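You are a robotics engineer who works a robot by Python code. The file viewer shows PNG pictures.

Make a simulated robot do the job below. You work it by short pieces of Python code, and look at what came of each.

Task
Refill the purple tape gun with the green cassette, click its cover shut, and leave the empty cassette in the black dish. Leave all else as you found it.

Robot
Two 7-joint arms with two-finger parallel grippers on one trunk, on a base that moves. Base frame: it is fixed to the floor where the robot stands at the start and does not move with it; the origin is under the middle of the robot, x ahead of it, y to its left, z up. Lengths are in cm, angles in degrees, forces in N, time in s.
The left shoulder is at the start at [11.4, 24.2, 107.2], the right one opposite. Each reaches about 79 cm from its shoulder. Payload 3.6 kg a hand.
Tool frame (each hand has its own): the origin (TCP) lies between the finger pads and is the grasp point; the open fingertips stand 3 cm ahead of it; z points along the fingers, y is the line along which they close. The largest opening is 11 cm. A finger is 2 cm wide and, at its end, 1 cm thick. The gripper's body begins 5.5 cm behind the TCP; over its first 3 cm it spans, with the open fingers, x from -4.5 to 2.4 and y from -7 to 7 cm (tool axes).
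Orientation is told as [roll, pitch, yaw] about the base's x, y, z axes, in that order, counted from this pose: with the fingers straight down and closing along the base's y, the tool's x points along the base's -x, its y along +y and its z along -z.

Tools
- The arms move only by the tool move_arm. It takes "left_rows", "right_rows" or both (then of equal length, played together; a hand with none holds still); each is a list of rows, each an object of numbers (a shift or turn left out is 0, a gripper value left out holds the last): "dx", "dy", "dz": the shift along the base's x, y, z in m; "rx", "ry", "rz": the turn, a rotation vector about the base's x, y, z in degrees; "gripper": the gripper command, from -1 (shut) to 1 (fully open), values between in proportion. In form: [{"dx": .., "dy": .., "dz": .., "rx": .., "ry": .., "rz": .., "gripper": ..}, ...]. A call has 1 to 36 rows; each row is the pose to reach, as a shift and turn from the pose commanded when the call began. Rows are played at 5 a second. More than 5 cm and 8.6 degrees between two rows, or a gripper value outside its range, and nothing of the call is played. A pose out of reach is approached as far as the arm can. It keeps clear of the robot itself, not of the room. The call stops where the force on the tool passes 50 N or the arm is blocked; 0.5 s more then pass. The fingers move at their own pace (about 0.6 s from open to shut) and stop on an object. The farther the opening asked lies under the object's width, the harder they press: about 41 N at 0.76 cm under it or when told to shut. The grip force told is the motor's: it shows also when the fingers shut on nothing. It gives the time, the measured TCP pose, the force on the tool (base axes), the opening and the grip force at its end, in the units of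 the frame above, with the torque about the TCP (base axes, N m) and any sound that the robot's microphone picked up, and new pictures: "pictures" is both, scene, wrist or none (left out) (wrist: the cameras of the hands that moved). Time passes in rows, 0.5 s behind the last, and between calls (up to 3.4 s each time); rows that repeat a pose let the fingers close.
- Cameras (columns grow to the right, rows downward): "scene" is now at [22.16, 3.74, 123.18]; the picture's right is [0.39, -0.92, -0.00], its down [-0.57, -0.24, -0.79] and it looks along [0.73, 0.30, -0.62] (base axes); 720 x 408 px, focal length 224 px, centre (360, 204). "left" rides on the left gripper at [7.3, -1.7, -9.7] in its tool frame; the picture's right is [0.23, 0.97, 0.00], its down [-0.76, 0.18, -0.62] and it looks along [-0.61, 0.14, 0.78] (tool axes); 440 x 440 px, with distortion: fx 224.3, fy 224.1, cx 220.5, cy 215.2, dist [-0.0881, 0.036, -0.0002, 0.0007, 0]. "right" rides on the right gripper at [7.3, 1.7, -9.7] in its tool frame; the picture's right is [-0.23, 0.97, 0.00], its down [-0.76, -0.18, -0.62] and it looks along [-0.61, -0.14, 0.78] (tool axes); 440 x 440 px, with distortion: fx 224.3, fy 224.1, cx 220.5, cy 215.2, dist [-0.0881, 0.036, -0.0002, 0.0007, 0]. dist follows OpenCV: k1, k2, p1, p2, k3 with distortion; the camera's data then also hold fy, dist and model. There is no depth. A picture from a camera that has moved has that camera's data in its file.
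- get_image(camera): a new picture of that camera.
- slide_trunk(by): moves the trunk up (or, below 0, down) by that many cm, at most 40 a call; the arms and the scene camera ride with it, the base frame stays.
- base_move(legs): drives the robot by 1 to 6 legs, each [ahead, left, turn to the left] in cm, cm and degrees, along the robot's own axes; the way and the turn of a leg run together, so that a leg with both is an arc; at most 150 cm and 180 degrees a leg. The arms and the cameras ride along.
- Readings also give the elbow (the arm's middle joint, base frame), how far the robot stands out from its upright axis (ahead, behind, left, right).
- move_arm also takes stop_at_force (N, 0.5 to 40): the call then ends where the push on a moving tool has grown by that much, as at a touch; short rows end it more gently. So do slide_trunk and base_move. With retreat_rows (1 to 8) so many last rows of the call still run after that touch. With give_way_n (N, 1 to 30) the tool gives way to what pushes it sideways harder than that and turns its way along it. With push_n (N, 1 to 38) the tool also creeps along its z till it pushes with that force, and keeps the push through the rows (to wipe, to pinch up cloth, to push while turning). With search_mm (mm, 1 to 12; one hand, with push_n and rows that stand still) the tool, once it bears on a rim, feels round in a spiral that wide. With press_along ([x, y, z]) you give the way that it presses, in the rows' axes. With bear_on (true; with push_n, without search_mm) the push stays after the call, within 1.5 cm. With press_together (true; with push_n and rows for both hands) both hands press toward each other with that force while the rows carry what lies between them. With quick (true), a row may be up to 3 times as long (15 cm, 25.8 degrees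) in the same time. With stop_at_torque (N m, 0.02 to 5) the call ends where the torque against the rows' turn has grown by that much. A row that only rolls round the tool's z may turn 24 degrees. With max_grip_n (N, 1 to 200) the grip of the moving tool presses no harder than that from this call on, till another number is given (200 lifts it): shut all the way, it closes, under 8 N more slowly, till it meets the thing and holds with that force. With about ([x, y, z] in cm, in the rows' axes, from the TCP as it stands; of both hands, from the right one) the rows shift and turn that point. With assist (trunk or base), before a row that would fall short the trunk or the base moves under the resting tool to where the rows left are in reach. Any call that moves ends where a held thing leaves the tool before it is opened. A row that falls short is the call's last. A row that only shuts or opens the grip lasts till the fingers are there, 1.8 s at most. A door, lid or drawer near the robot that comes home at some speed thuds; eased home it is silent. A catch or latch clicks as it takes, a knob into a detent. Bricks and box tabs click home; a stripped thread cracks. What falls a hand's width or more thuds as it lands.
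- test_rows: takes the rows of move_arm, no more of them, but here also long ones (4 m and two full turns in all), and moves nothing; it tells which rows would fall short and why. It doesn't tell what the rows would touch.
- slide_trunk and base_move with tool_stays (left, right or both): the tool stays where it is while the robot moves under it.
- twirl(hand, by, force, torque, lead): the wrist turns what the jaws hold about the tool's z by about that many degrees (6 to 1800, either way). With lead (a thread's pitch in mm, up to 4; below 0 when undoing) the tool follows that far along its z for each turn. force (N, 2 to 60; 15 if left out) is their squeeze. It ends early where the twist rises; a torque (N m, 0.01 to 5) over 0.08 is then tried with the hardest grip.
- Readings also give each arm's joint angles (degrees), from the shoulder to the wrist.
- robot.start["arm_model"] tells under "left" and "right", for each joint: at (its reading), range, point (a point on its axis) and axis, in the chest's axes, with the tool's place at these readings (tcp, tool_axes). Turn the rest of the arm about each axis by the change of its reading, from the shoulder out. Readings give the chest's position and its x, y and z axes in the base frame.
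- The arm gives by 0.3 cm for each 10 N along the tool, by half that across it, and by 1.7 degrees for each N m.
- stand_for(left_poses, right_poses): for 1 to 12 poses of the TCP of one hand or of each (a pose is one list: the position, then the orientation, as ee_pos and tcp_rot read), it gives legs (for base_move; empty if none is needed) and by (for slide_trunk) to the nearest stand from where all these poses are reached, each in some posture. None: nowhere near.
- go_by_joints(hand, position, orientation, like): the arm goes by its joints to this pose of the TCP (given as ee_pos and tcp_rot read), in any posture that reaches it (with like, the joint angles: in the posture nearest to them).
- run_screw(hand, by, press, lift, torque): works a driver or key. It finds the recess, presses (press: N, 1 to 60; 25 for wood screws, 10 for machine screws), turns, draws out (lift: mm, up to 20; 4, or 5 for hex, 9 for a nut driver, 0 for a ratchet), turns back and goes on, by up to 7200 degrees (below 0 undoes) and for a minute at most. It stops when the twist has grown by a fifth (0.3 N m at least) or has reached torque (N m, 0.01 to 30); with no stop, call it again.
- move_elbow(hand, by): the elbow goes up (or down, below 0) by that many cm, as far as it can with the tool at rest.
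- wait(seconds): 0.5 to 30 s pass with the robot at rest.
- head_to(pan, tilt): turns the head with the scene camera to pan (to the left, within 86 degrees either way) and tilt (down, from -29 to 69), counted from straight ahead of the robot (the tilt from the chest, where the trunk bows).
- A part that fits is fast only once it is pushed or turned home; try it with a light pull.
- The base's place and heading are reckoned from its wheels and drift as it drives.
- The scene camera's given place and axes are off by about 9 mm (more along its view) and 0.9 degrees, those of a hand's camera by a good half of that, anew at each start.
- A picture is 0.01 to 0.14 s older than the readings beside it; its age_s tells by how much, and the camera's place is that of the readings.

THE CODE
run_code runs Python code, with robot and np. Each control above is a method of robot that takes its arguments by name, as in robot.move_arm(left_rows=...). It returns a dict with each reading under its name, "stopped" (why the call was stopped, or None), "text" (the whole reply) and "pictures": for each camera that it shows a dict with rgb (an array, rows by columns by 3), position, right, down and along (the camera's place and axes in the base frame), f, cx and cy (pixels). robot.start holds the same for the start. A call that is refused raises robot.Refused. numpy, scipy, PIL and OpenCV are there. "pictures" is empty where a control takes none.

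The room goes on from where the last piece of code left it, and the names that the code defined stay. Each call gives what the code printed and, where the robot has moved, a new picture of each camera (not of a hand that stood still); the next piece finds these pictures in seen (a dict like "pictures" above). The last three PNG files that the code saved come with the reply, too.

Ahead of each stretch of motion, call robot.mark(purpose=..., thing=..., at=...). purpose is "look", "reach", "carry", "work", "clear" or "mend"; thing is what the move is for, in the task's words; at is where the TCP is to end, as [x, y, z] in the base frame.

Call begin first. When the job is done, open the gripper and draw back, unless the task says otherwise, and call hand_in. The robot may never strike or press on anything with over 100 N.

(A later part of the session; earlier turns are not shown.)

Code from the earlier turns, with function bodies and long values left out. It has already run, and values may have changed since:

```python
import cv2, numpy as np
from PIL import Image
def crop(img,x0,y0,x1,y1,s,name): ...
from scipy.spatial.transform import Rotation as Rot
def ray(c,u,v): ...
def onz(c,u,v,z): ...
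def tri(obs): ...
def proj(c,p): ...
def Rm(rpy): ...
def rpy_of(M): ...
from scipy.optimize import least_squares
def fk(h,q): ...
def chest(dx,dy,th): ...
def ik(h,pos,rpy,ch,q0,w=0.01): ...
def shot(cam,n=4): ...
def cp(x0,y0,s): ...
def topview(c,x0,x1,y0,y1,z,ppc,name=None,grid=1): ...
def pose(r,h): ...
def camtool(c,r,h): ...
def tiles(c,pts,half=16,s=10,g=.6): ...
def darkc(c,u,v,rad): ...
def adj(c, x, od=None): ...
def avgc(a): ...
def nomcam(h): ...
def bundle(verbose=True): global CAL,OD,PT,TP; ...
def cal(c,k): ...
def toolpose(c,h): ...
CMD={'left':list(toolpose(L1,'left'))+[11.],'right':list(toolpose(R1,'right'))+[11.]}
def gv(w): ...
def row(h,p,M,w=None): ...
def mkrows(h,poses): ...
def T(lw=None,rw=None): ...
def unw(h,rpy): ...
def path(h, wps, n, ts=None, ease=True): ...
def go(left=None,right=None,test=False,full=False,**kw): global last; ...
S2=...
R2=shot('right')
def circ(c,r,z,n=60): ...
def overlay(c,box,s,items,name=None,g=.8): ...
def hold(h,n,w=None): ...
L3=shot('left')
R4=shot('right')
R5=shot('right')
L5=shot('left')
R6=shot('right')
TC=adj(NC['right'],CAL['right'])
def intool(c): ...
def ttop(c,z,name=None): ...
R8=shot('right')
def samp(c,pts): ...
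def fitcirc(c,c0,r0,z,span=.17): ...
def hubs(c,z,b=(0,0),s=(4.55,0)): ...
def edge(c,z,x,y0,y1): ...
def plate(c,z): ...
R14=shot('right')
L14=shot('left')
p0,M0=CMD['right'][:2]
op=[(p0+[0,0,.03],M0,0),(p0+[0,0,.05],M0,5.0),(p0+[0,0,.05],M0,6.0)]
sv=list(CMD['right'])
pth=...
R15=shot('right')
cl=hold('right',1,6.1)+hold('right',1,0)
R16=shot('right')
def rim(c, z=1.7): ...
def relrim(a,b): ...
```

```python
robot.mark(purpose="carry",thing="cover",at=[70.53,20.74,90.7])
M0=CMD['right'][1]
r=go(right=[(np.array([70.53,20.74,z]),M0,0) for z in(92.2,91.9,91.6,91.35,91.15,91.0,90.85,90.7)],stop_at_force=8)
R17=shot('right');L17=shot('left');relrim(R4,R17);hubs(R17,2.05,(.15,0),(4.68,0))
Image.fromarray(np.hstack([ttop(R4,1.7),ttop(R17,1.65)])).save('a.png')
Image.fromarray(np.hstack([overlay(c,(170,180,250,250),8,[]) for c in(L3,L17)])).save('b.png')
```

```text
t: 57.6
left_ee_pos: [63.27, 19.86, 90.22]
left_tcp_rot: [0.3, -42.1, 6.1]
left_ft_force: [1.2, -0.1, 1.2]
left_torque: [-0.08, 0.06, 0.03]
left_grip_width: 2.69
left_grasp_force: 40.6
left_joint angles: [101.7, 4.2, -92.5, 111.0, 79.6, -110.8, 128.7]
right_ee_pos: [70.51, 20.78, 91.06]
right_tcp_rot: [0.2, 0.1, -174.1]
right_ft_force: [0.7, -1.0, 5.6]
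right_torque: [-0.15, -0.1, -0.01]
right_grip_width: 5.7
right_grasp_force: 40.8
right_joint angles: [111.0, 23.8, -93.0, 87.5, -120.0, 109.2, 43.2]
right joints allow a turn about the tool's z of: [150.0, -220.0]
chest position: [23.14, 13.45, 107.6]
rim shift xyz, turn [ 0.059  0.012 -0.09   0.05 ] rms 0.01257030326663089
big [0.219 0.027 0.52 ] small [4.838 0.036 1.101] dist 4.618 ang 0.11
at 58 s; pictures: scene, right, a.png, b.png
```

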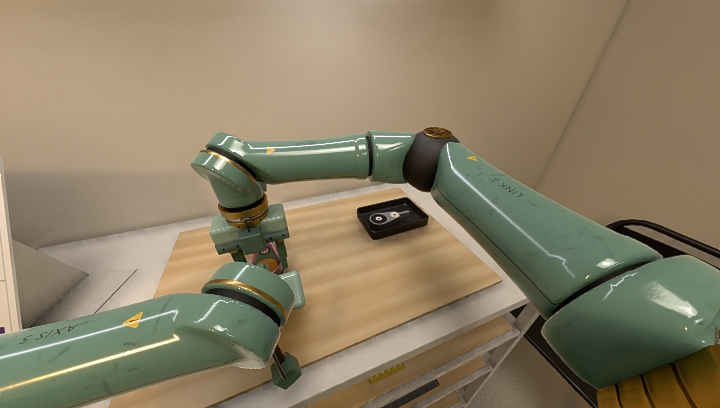

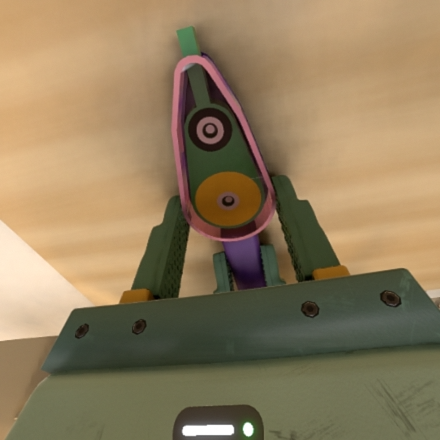

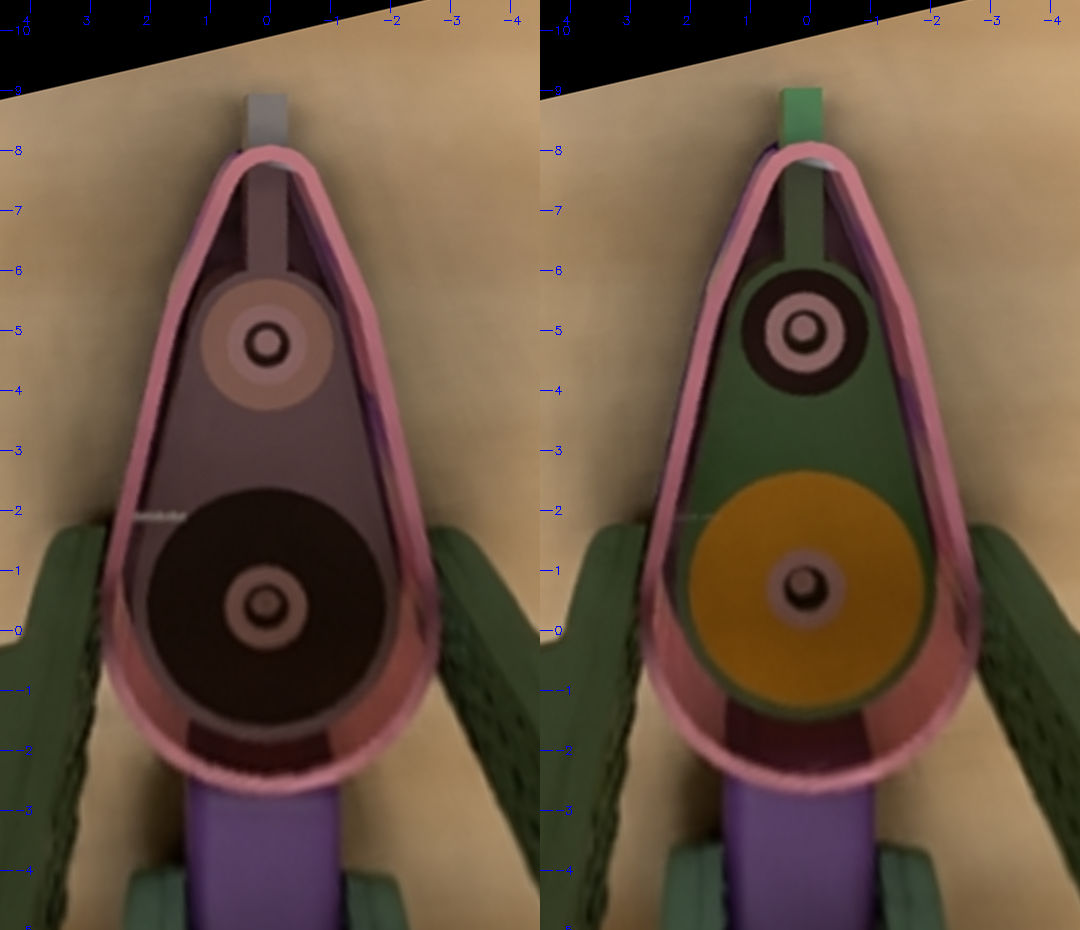

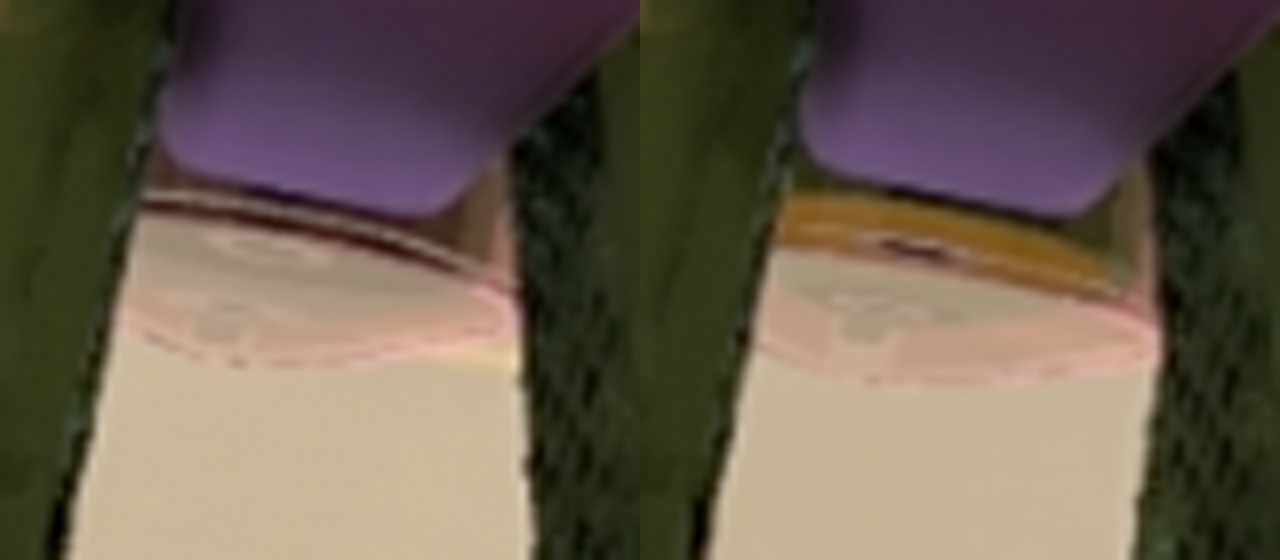

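```python
g=robot.get_image(camera='right');print(g['text'])
for c,z in((R4,2.1),(R16,3.8),(R17,2.3)):
    t=intool(c);print(fitcirc(t,(.1,0),2.07,z,.15),fitcirc(t,(4.65,0),1.13,z,.12))
print(fitcirc(intool(R14),(0,0),2.07,2.39,.15))
Image.fromarray(np.hstack([topview(intool(c),-1.5,9.5,-3.2,3.2,z,100) for c,z in((R4,2.2),(R17,2.4))])).save('a.png')
```

```text
taken
[0.093 0.008 2.06 ] [ 4.627 -0.004  1.137]
[ 0.055 -0.053  2.081] [ 4.596 -0.027  1.126]
[ 0.212 -0.036  2.089] [4.761 0.004 1.126]
[-0.021 -0.026  2.078]
at 58 s; pictures: a.png
```

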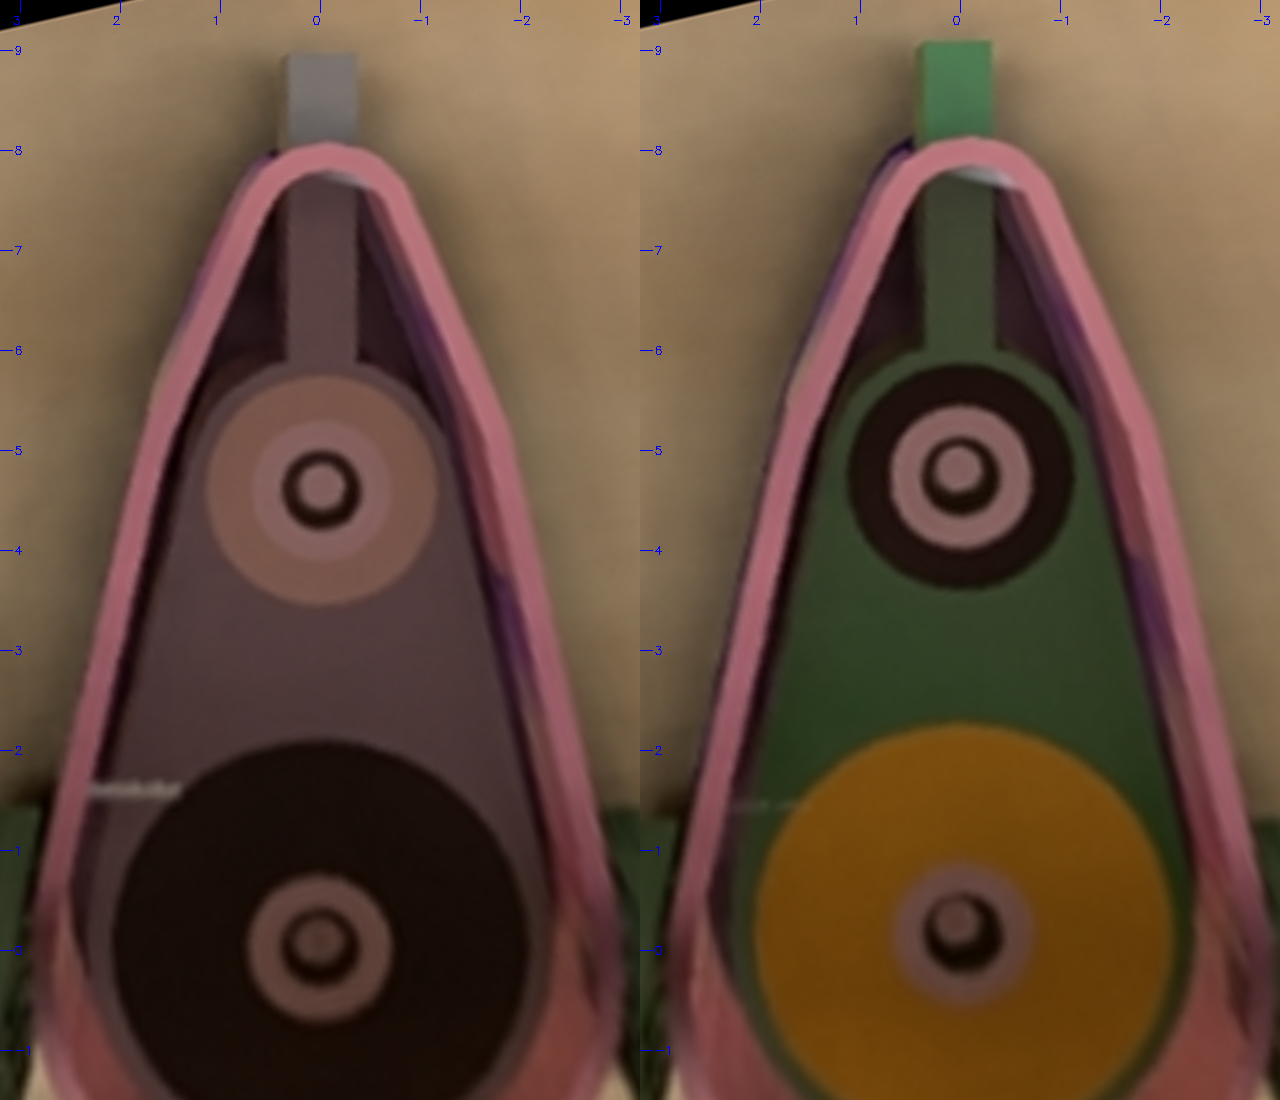

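```python
robot.mark(purpose="work",thing="cover",at=[70.68,20.71,90.7])
M0=CMD['right'][1]
ps=[[70.6,20.72,90.88],[70.69,20.70,90.92],[70.69,20.70,90.8],[70.68,20.71,90.65],[70.68,20.71,90.5]]
r=go(right=[(np.array(p),M0,0) for p in ps],stop_at_force=12)
R18=shot('right');L18=shot('left');relrim(R4,R18)
t=intool(R18);print(fitcirc(t,(.1,0),2.07,2.05,.15),fitcirc(t,(4.65,0),1.13,2.05,.12))
Image.fromarray(np.hstack([ttop(R4,1.7),ttop(R18,1.62)])).save('a.png')
Image.fromarray(np.hstack([overlay(c,(170,180,250,250),8,[]) for c in(L3,L18)])).save('b.png')
```

```text
t: 58.9
left_ee_pos: [63.31, 19.89, 90.21]
left_tcp_rot: [0.1, -42.1, 6.2]
left_ft_force: [2.8, 0.9, 0.8]
left_torque: [-0.11, 0.05, 0.03]
left_grip_width: 2.69
left_grasp_force: 40.8
left_joint angles: [101.7, 4.2, -92.5, 111.0, 79.6, -110.7, 128.7]
right_ee_pos: [70.7, 20.78, 90.75]
right_tcp_rot: [0.0, 0.0, -174.2]
right_ft_force: [-2.1, 0.7, 3.9]
right_torque: [0.08, 0.02, 0.04]
right_grip_width: 5.7
right_grasp_force: 41.0
right_joint angles: [110.6, 23.9, -93.0, 87.2, -119.9, 108.8, 42.9]
right joints allow a turn about the tool's z of: [150.0, -220.0]
chest position: [23.15, 13.48, 107.59]
heard: snap
rim shift xyz, turn [ 0.057  0.005 -0.084  0.124] rms 0.007737861489301144
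[ 0.085 -0.052  2.084] [ 4.633 -0.028  1.131]
at 59 s; pictures: scene, right, a.png, b.png
```

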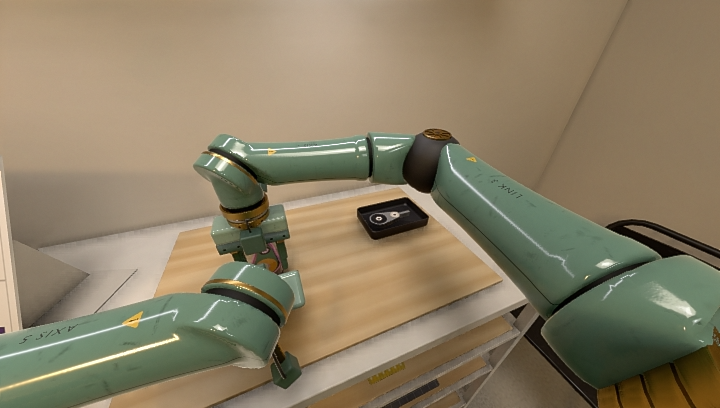

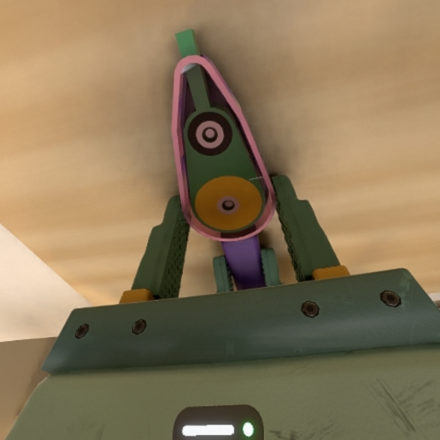

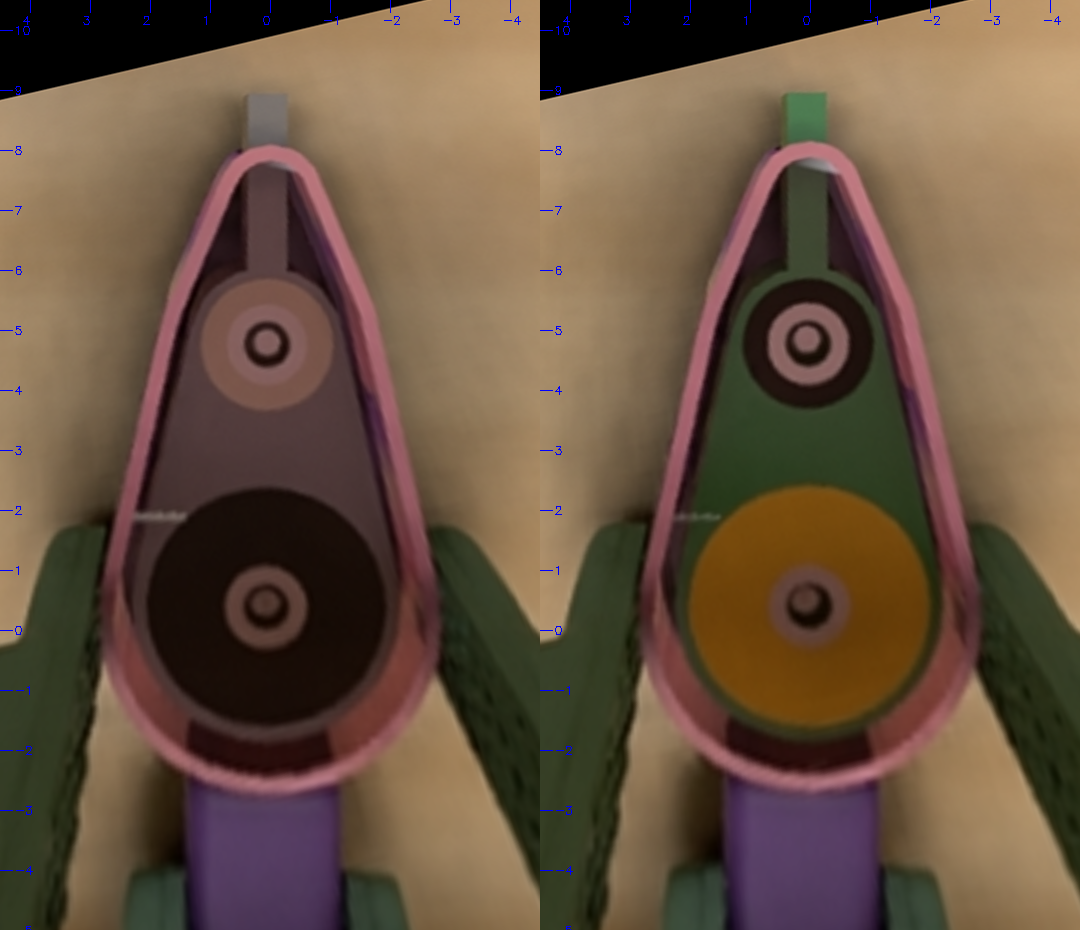

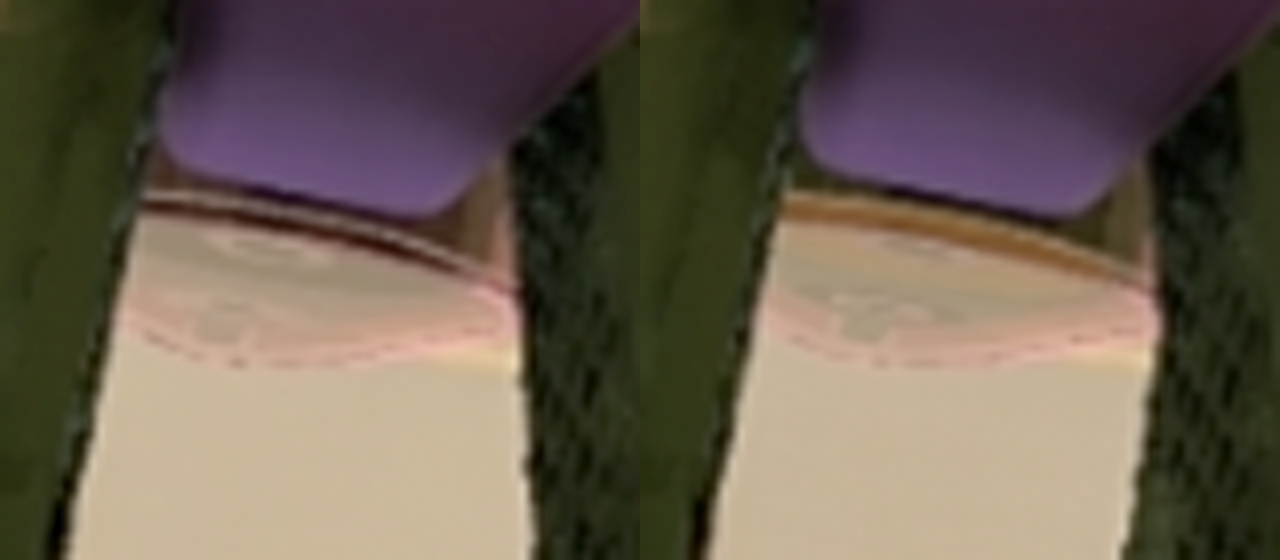

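```python
robot.mark(purpose="work",thing="cover",at=[70.65,20.72,90.92])
M0=CMD['right'][1]
r=go(right=[(np.array([70.65,20.72,z]),M0,0) for z in(90.72,90.92,90.92,90.92)])
R19=shot('right');relrim(R4,R19)
t=intool(R19);print(fitcirc(t,(.1,0),2.07,2.05,.15),fitcirc(t,(4.65,0),1.13,2.05,.12))
```

```text
t: 59.9
left_ee_pos: [63.31, 19.98, 90.18]
left_tcp_rot: [0.1, -42.1, 6.1]
left_ft_force: [2.0, 0.5, 1.2]
left_mean force: [0.72, 0.44, 0.94]
left_torque: [-0.01, -0.04, 0.04]
left_grip_width: 2.69
left_grasp_force: 41.2
left_joint angles: [101.8, 4.3, -92.4, 111.2, 79.6, -110.8, 128.7]
right_ee_pos: [70.67, 20.75, 90.84]
right_tcp_rot: [0.1, 0.0, -174.2]
right_ft_force: [-1.2, -0.3, -2.8]
right_mean force: [-0.72, -0.12, -2.25]
right_torque: [0.02, -0.04, -0.02]
right_grip_width: 5.7
right_grasp_force: 41.0
right_joint angles: [110.8, 23.9, -93.0, 87.2, -119.9, 108.9, 43.0]
right joints allow a turn about the tool's z of: [150.0, -220.0]
chest position: [23.11, 13.41, 107.72]
rim shift xyz, turn [ 0.058  0.011 -0.087  0.06 ] rms 0.007876162820741208
[ 0.084 -0.05   2.085] [ 4.633 -0.028  1.131]
at 60 s; pictures: scene
```

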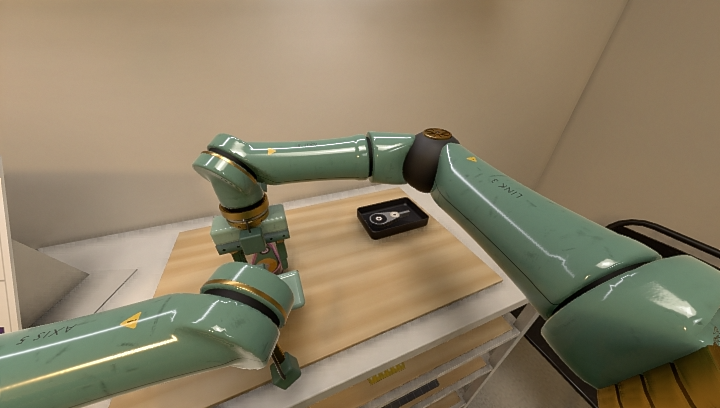

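```python
robot.mark(purpose="clear",thing="purple tape gun",at=[69,16,103])
M0=CMD['right'][1];pn=np.array([70.65,20.72,90.75])
ro=[(pn,M0,0),(pn,M0,6.2),(pn,M0,7.6)];lo=hold('left',2,0)+hold('left',1,3.4)
sv={h:list(CMD[h]) for h in CMD}
CMD['right']=[pn,M0,7.6];CMD['left'][2]=5.2
rp_=ro+path('right',[[70.65,20.72,94.5,0,0,-174.2,9],[69,16,103,0,0,-174.2,11]],11,ts=[.36,1])
lp_=lo+hold('left',1,5.2)+path('left',[[60.5,19.6,93.8,0,-42,6.1,7],[53,32,101,0,-28,11,11]],10,ts=[.33,1])
CMD.update(sv)
t=go(lp_,rp_,test=True)
if 'every row' in t: go(lp_,rp_)
R20=shot('right');S20=shot('scene')
Image.fromarray(np.hstack([topview(cal(R2,'right'),56,83,15,27,88.9,35),topview(cal(R20,'right'),56,83,15,27,88.9,35)])).save('a.png')
Image.fromarray(np.vstack([overlay(c,(230,185,500,340),4,[],g=1) for c in(S2,S20)])).save('b.png')
```

```text
left_rows 14 3.593271855480826 3.653462342601516
right_rows 14 1.8862516946904133 0.0
every row is in reach
t: 63.5
left_ee_pos: [52.76, 32.41, 101.19]
left_tcp_rot: [0.2, -28.1, 11.0]
left_ft_force: [-0.5, -0.6, 0.4]
left_torque: [-0.03, 0.0, 0.0]
left_grip_width: 11.0
left_grasp_force: 0.0
left_joint angles: [120.3, 30.2, -80.8, 131.1, 121.7, -116.6, 129.8]
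right_ee_pos: [68.98, 16.03, 102.89]
right_tcp_rot: [0.2, -0.1, -174.2]
right_ft_force: [-0.3, -0.2, -0.4]
right_torque: [0.02, 0.02, 0.01]
right_grip_width: 11.0
right_grasp_force: 0.0
right_joint angles: [125.7, 30.6, -91.6, 92.3, -113.8, 121.6, 35.8]
left joints allow a turn about the tool's z of: [330.0, -50.0]
right joints allow a turn about the tool's z of: [160.0, -210.0]
chest position: [23.08, 13.41, 107.74]
at 63 s; pictures: scene, right, left, a.png, b.png
```

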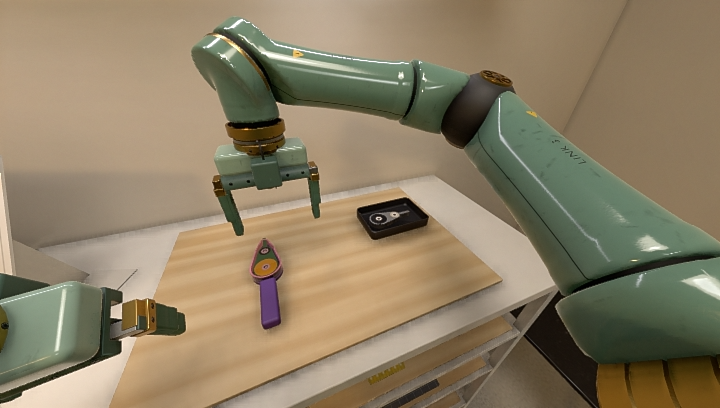

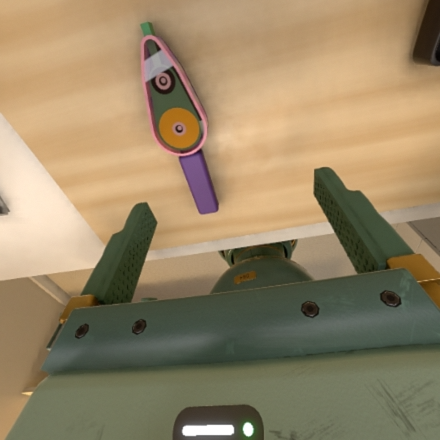

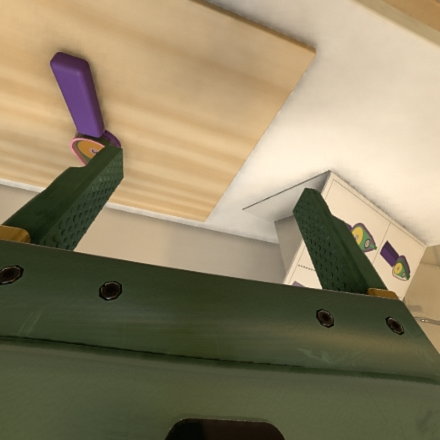

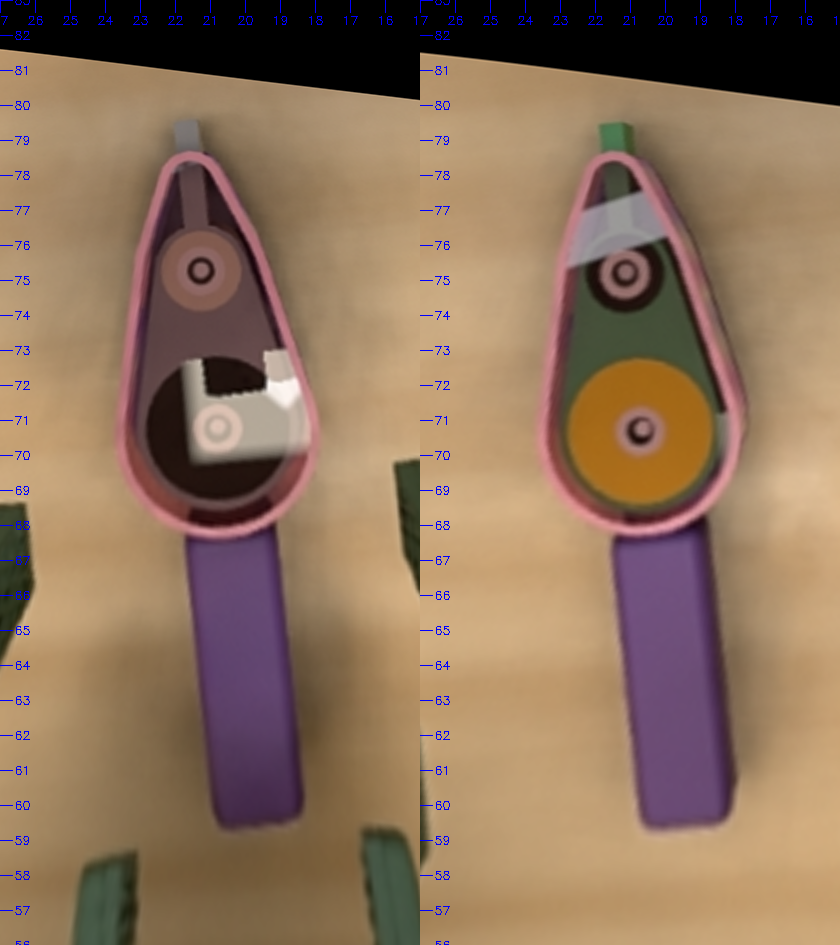

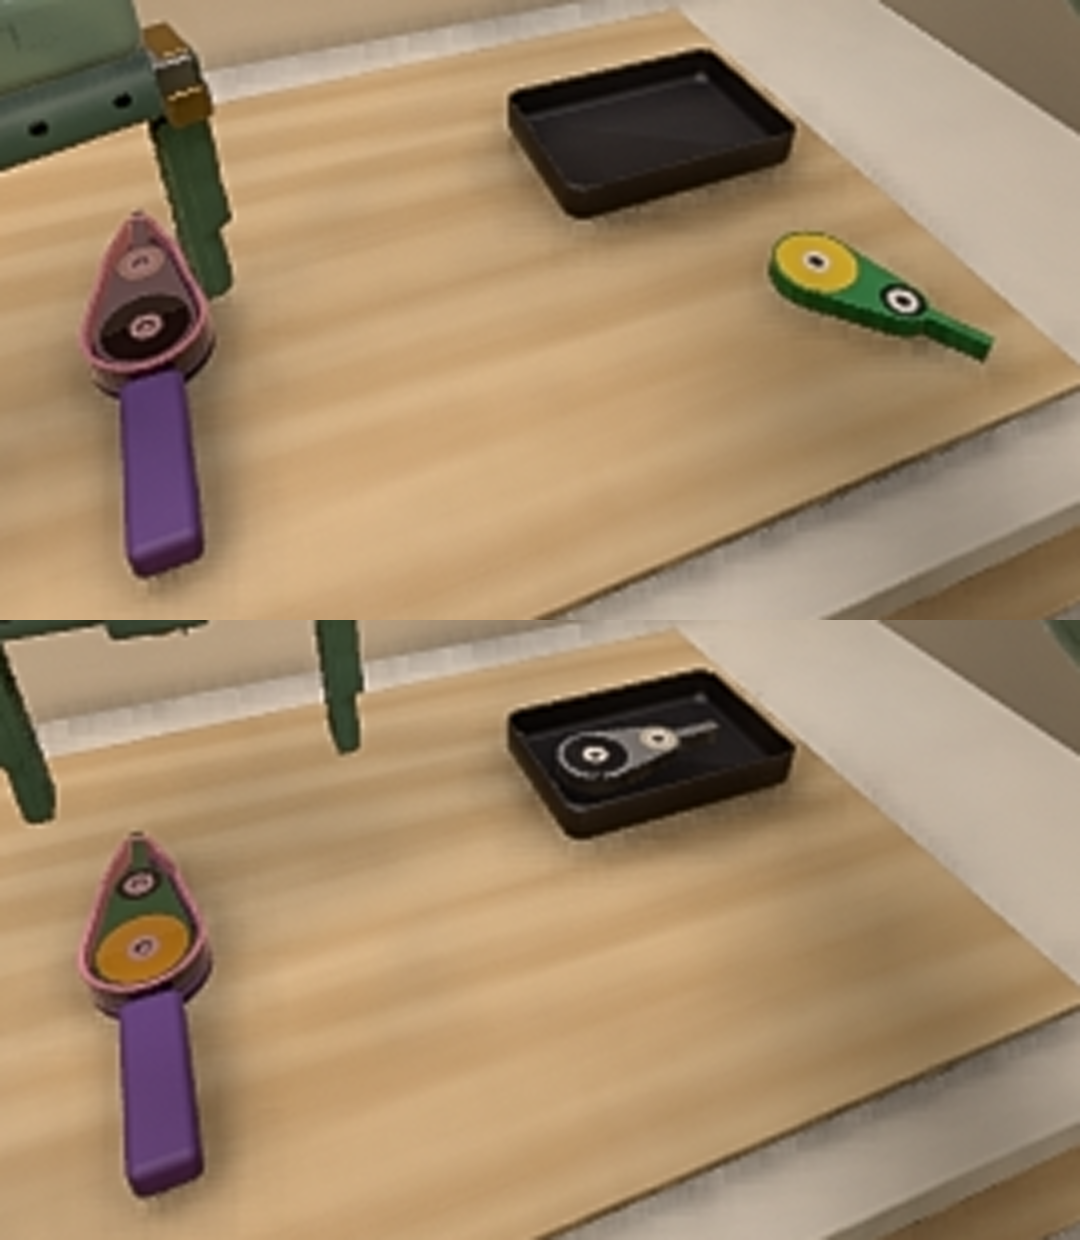

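Request:
hand_in()

```text
Handed in.
```

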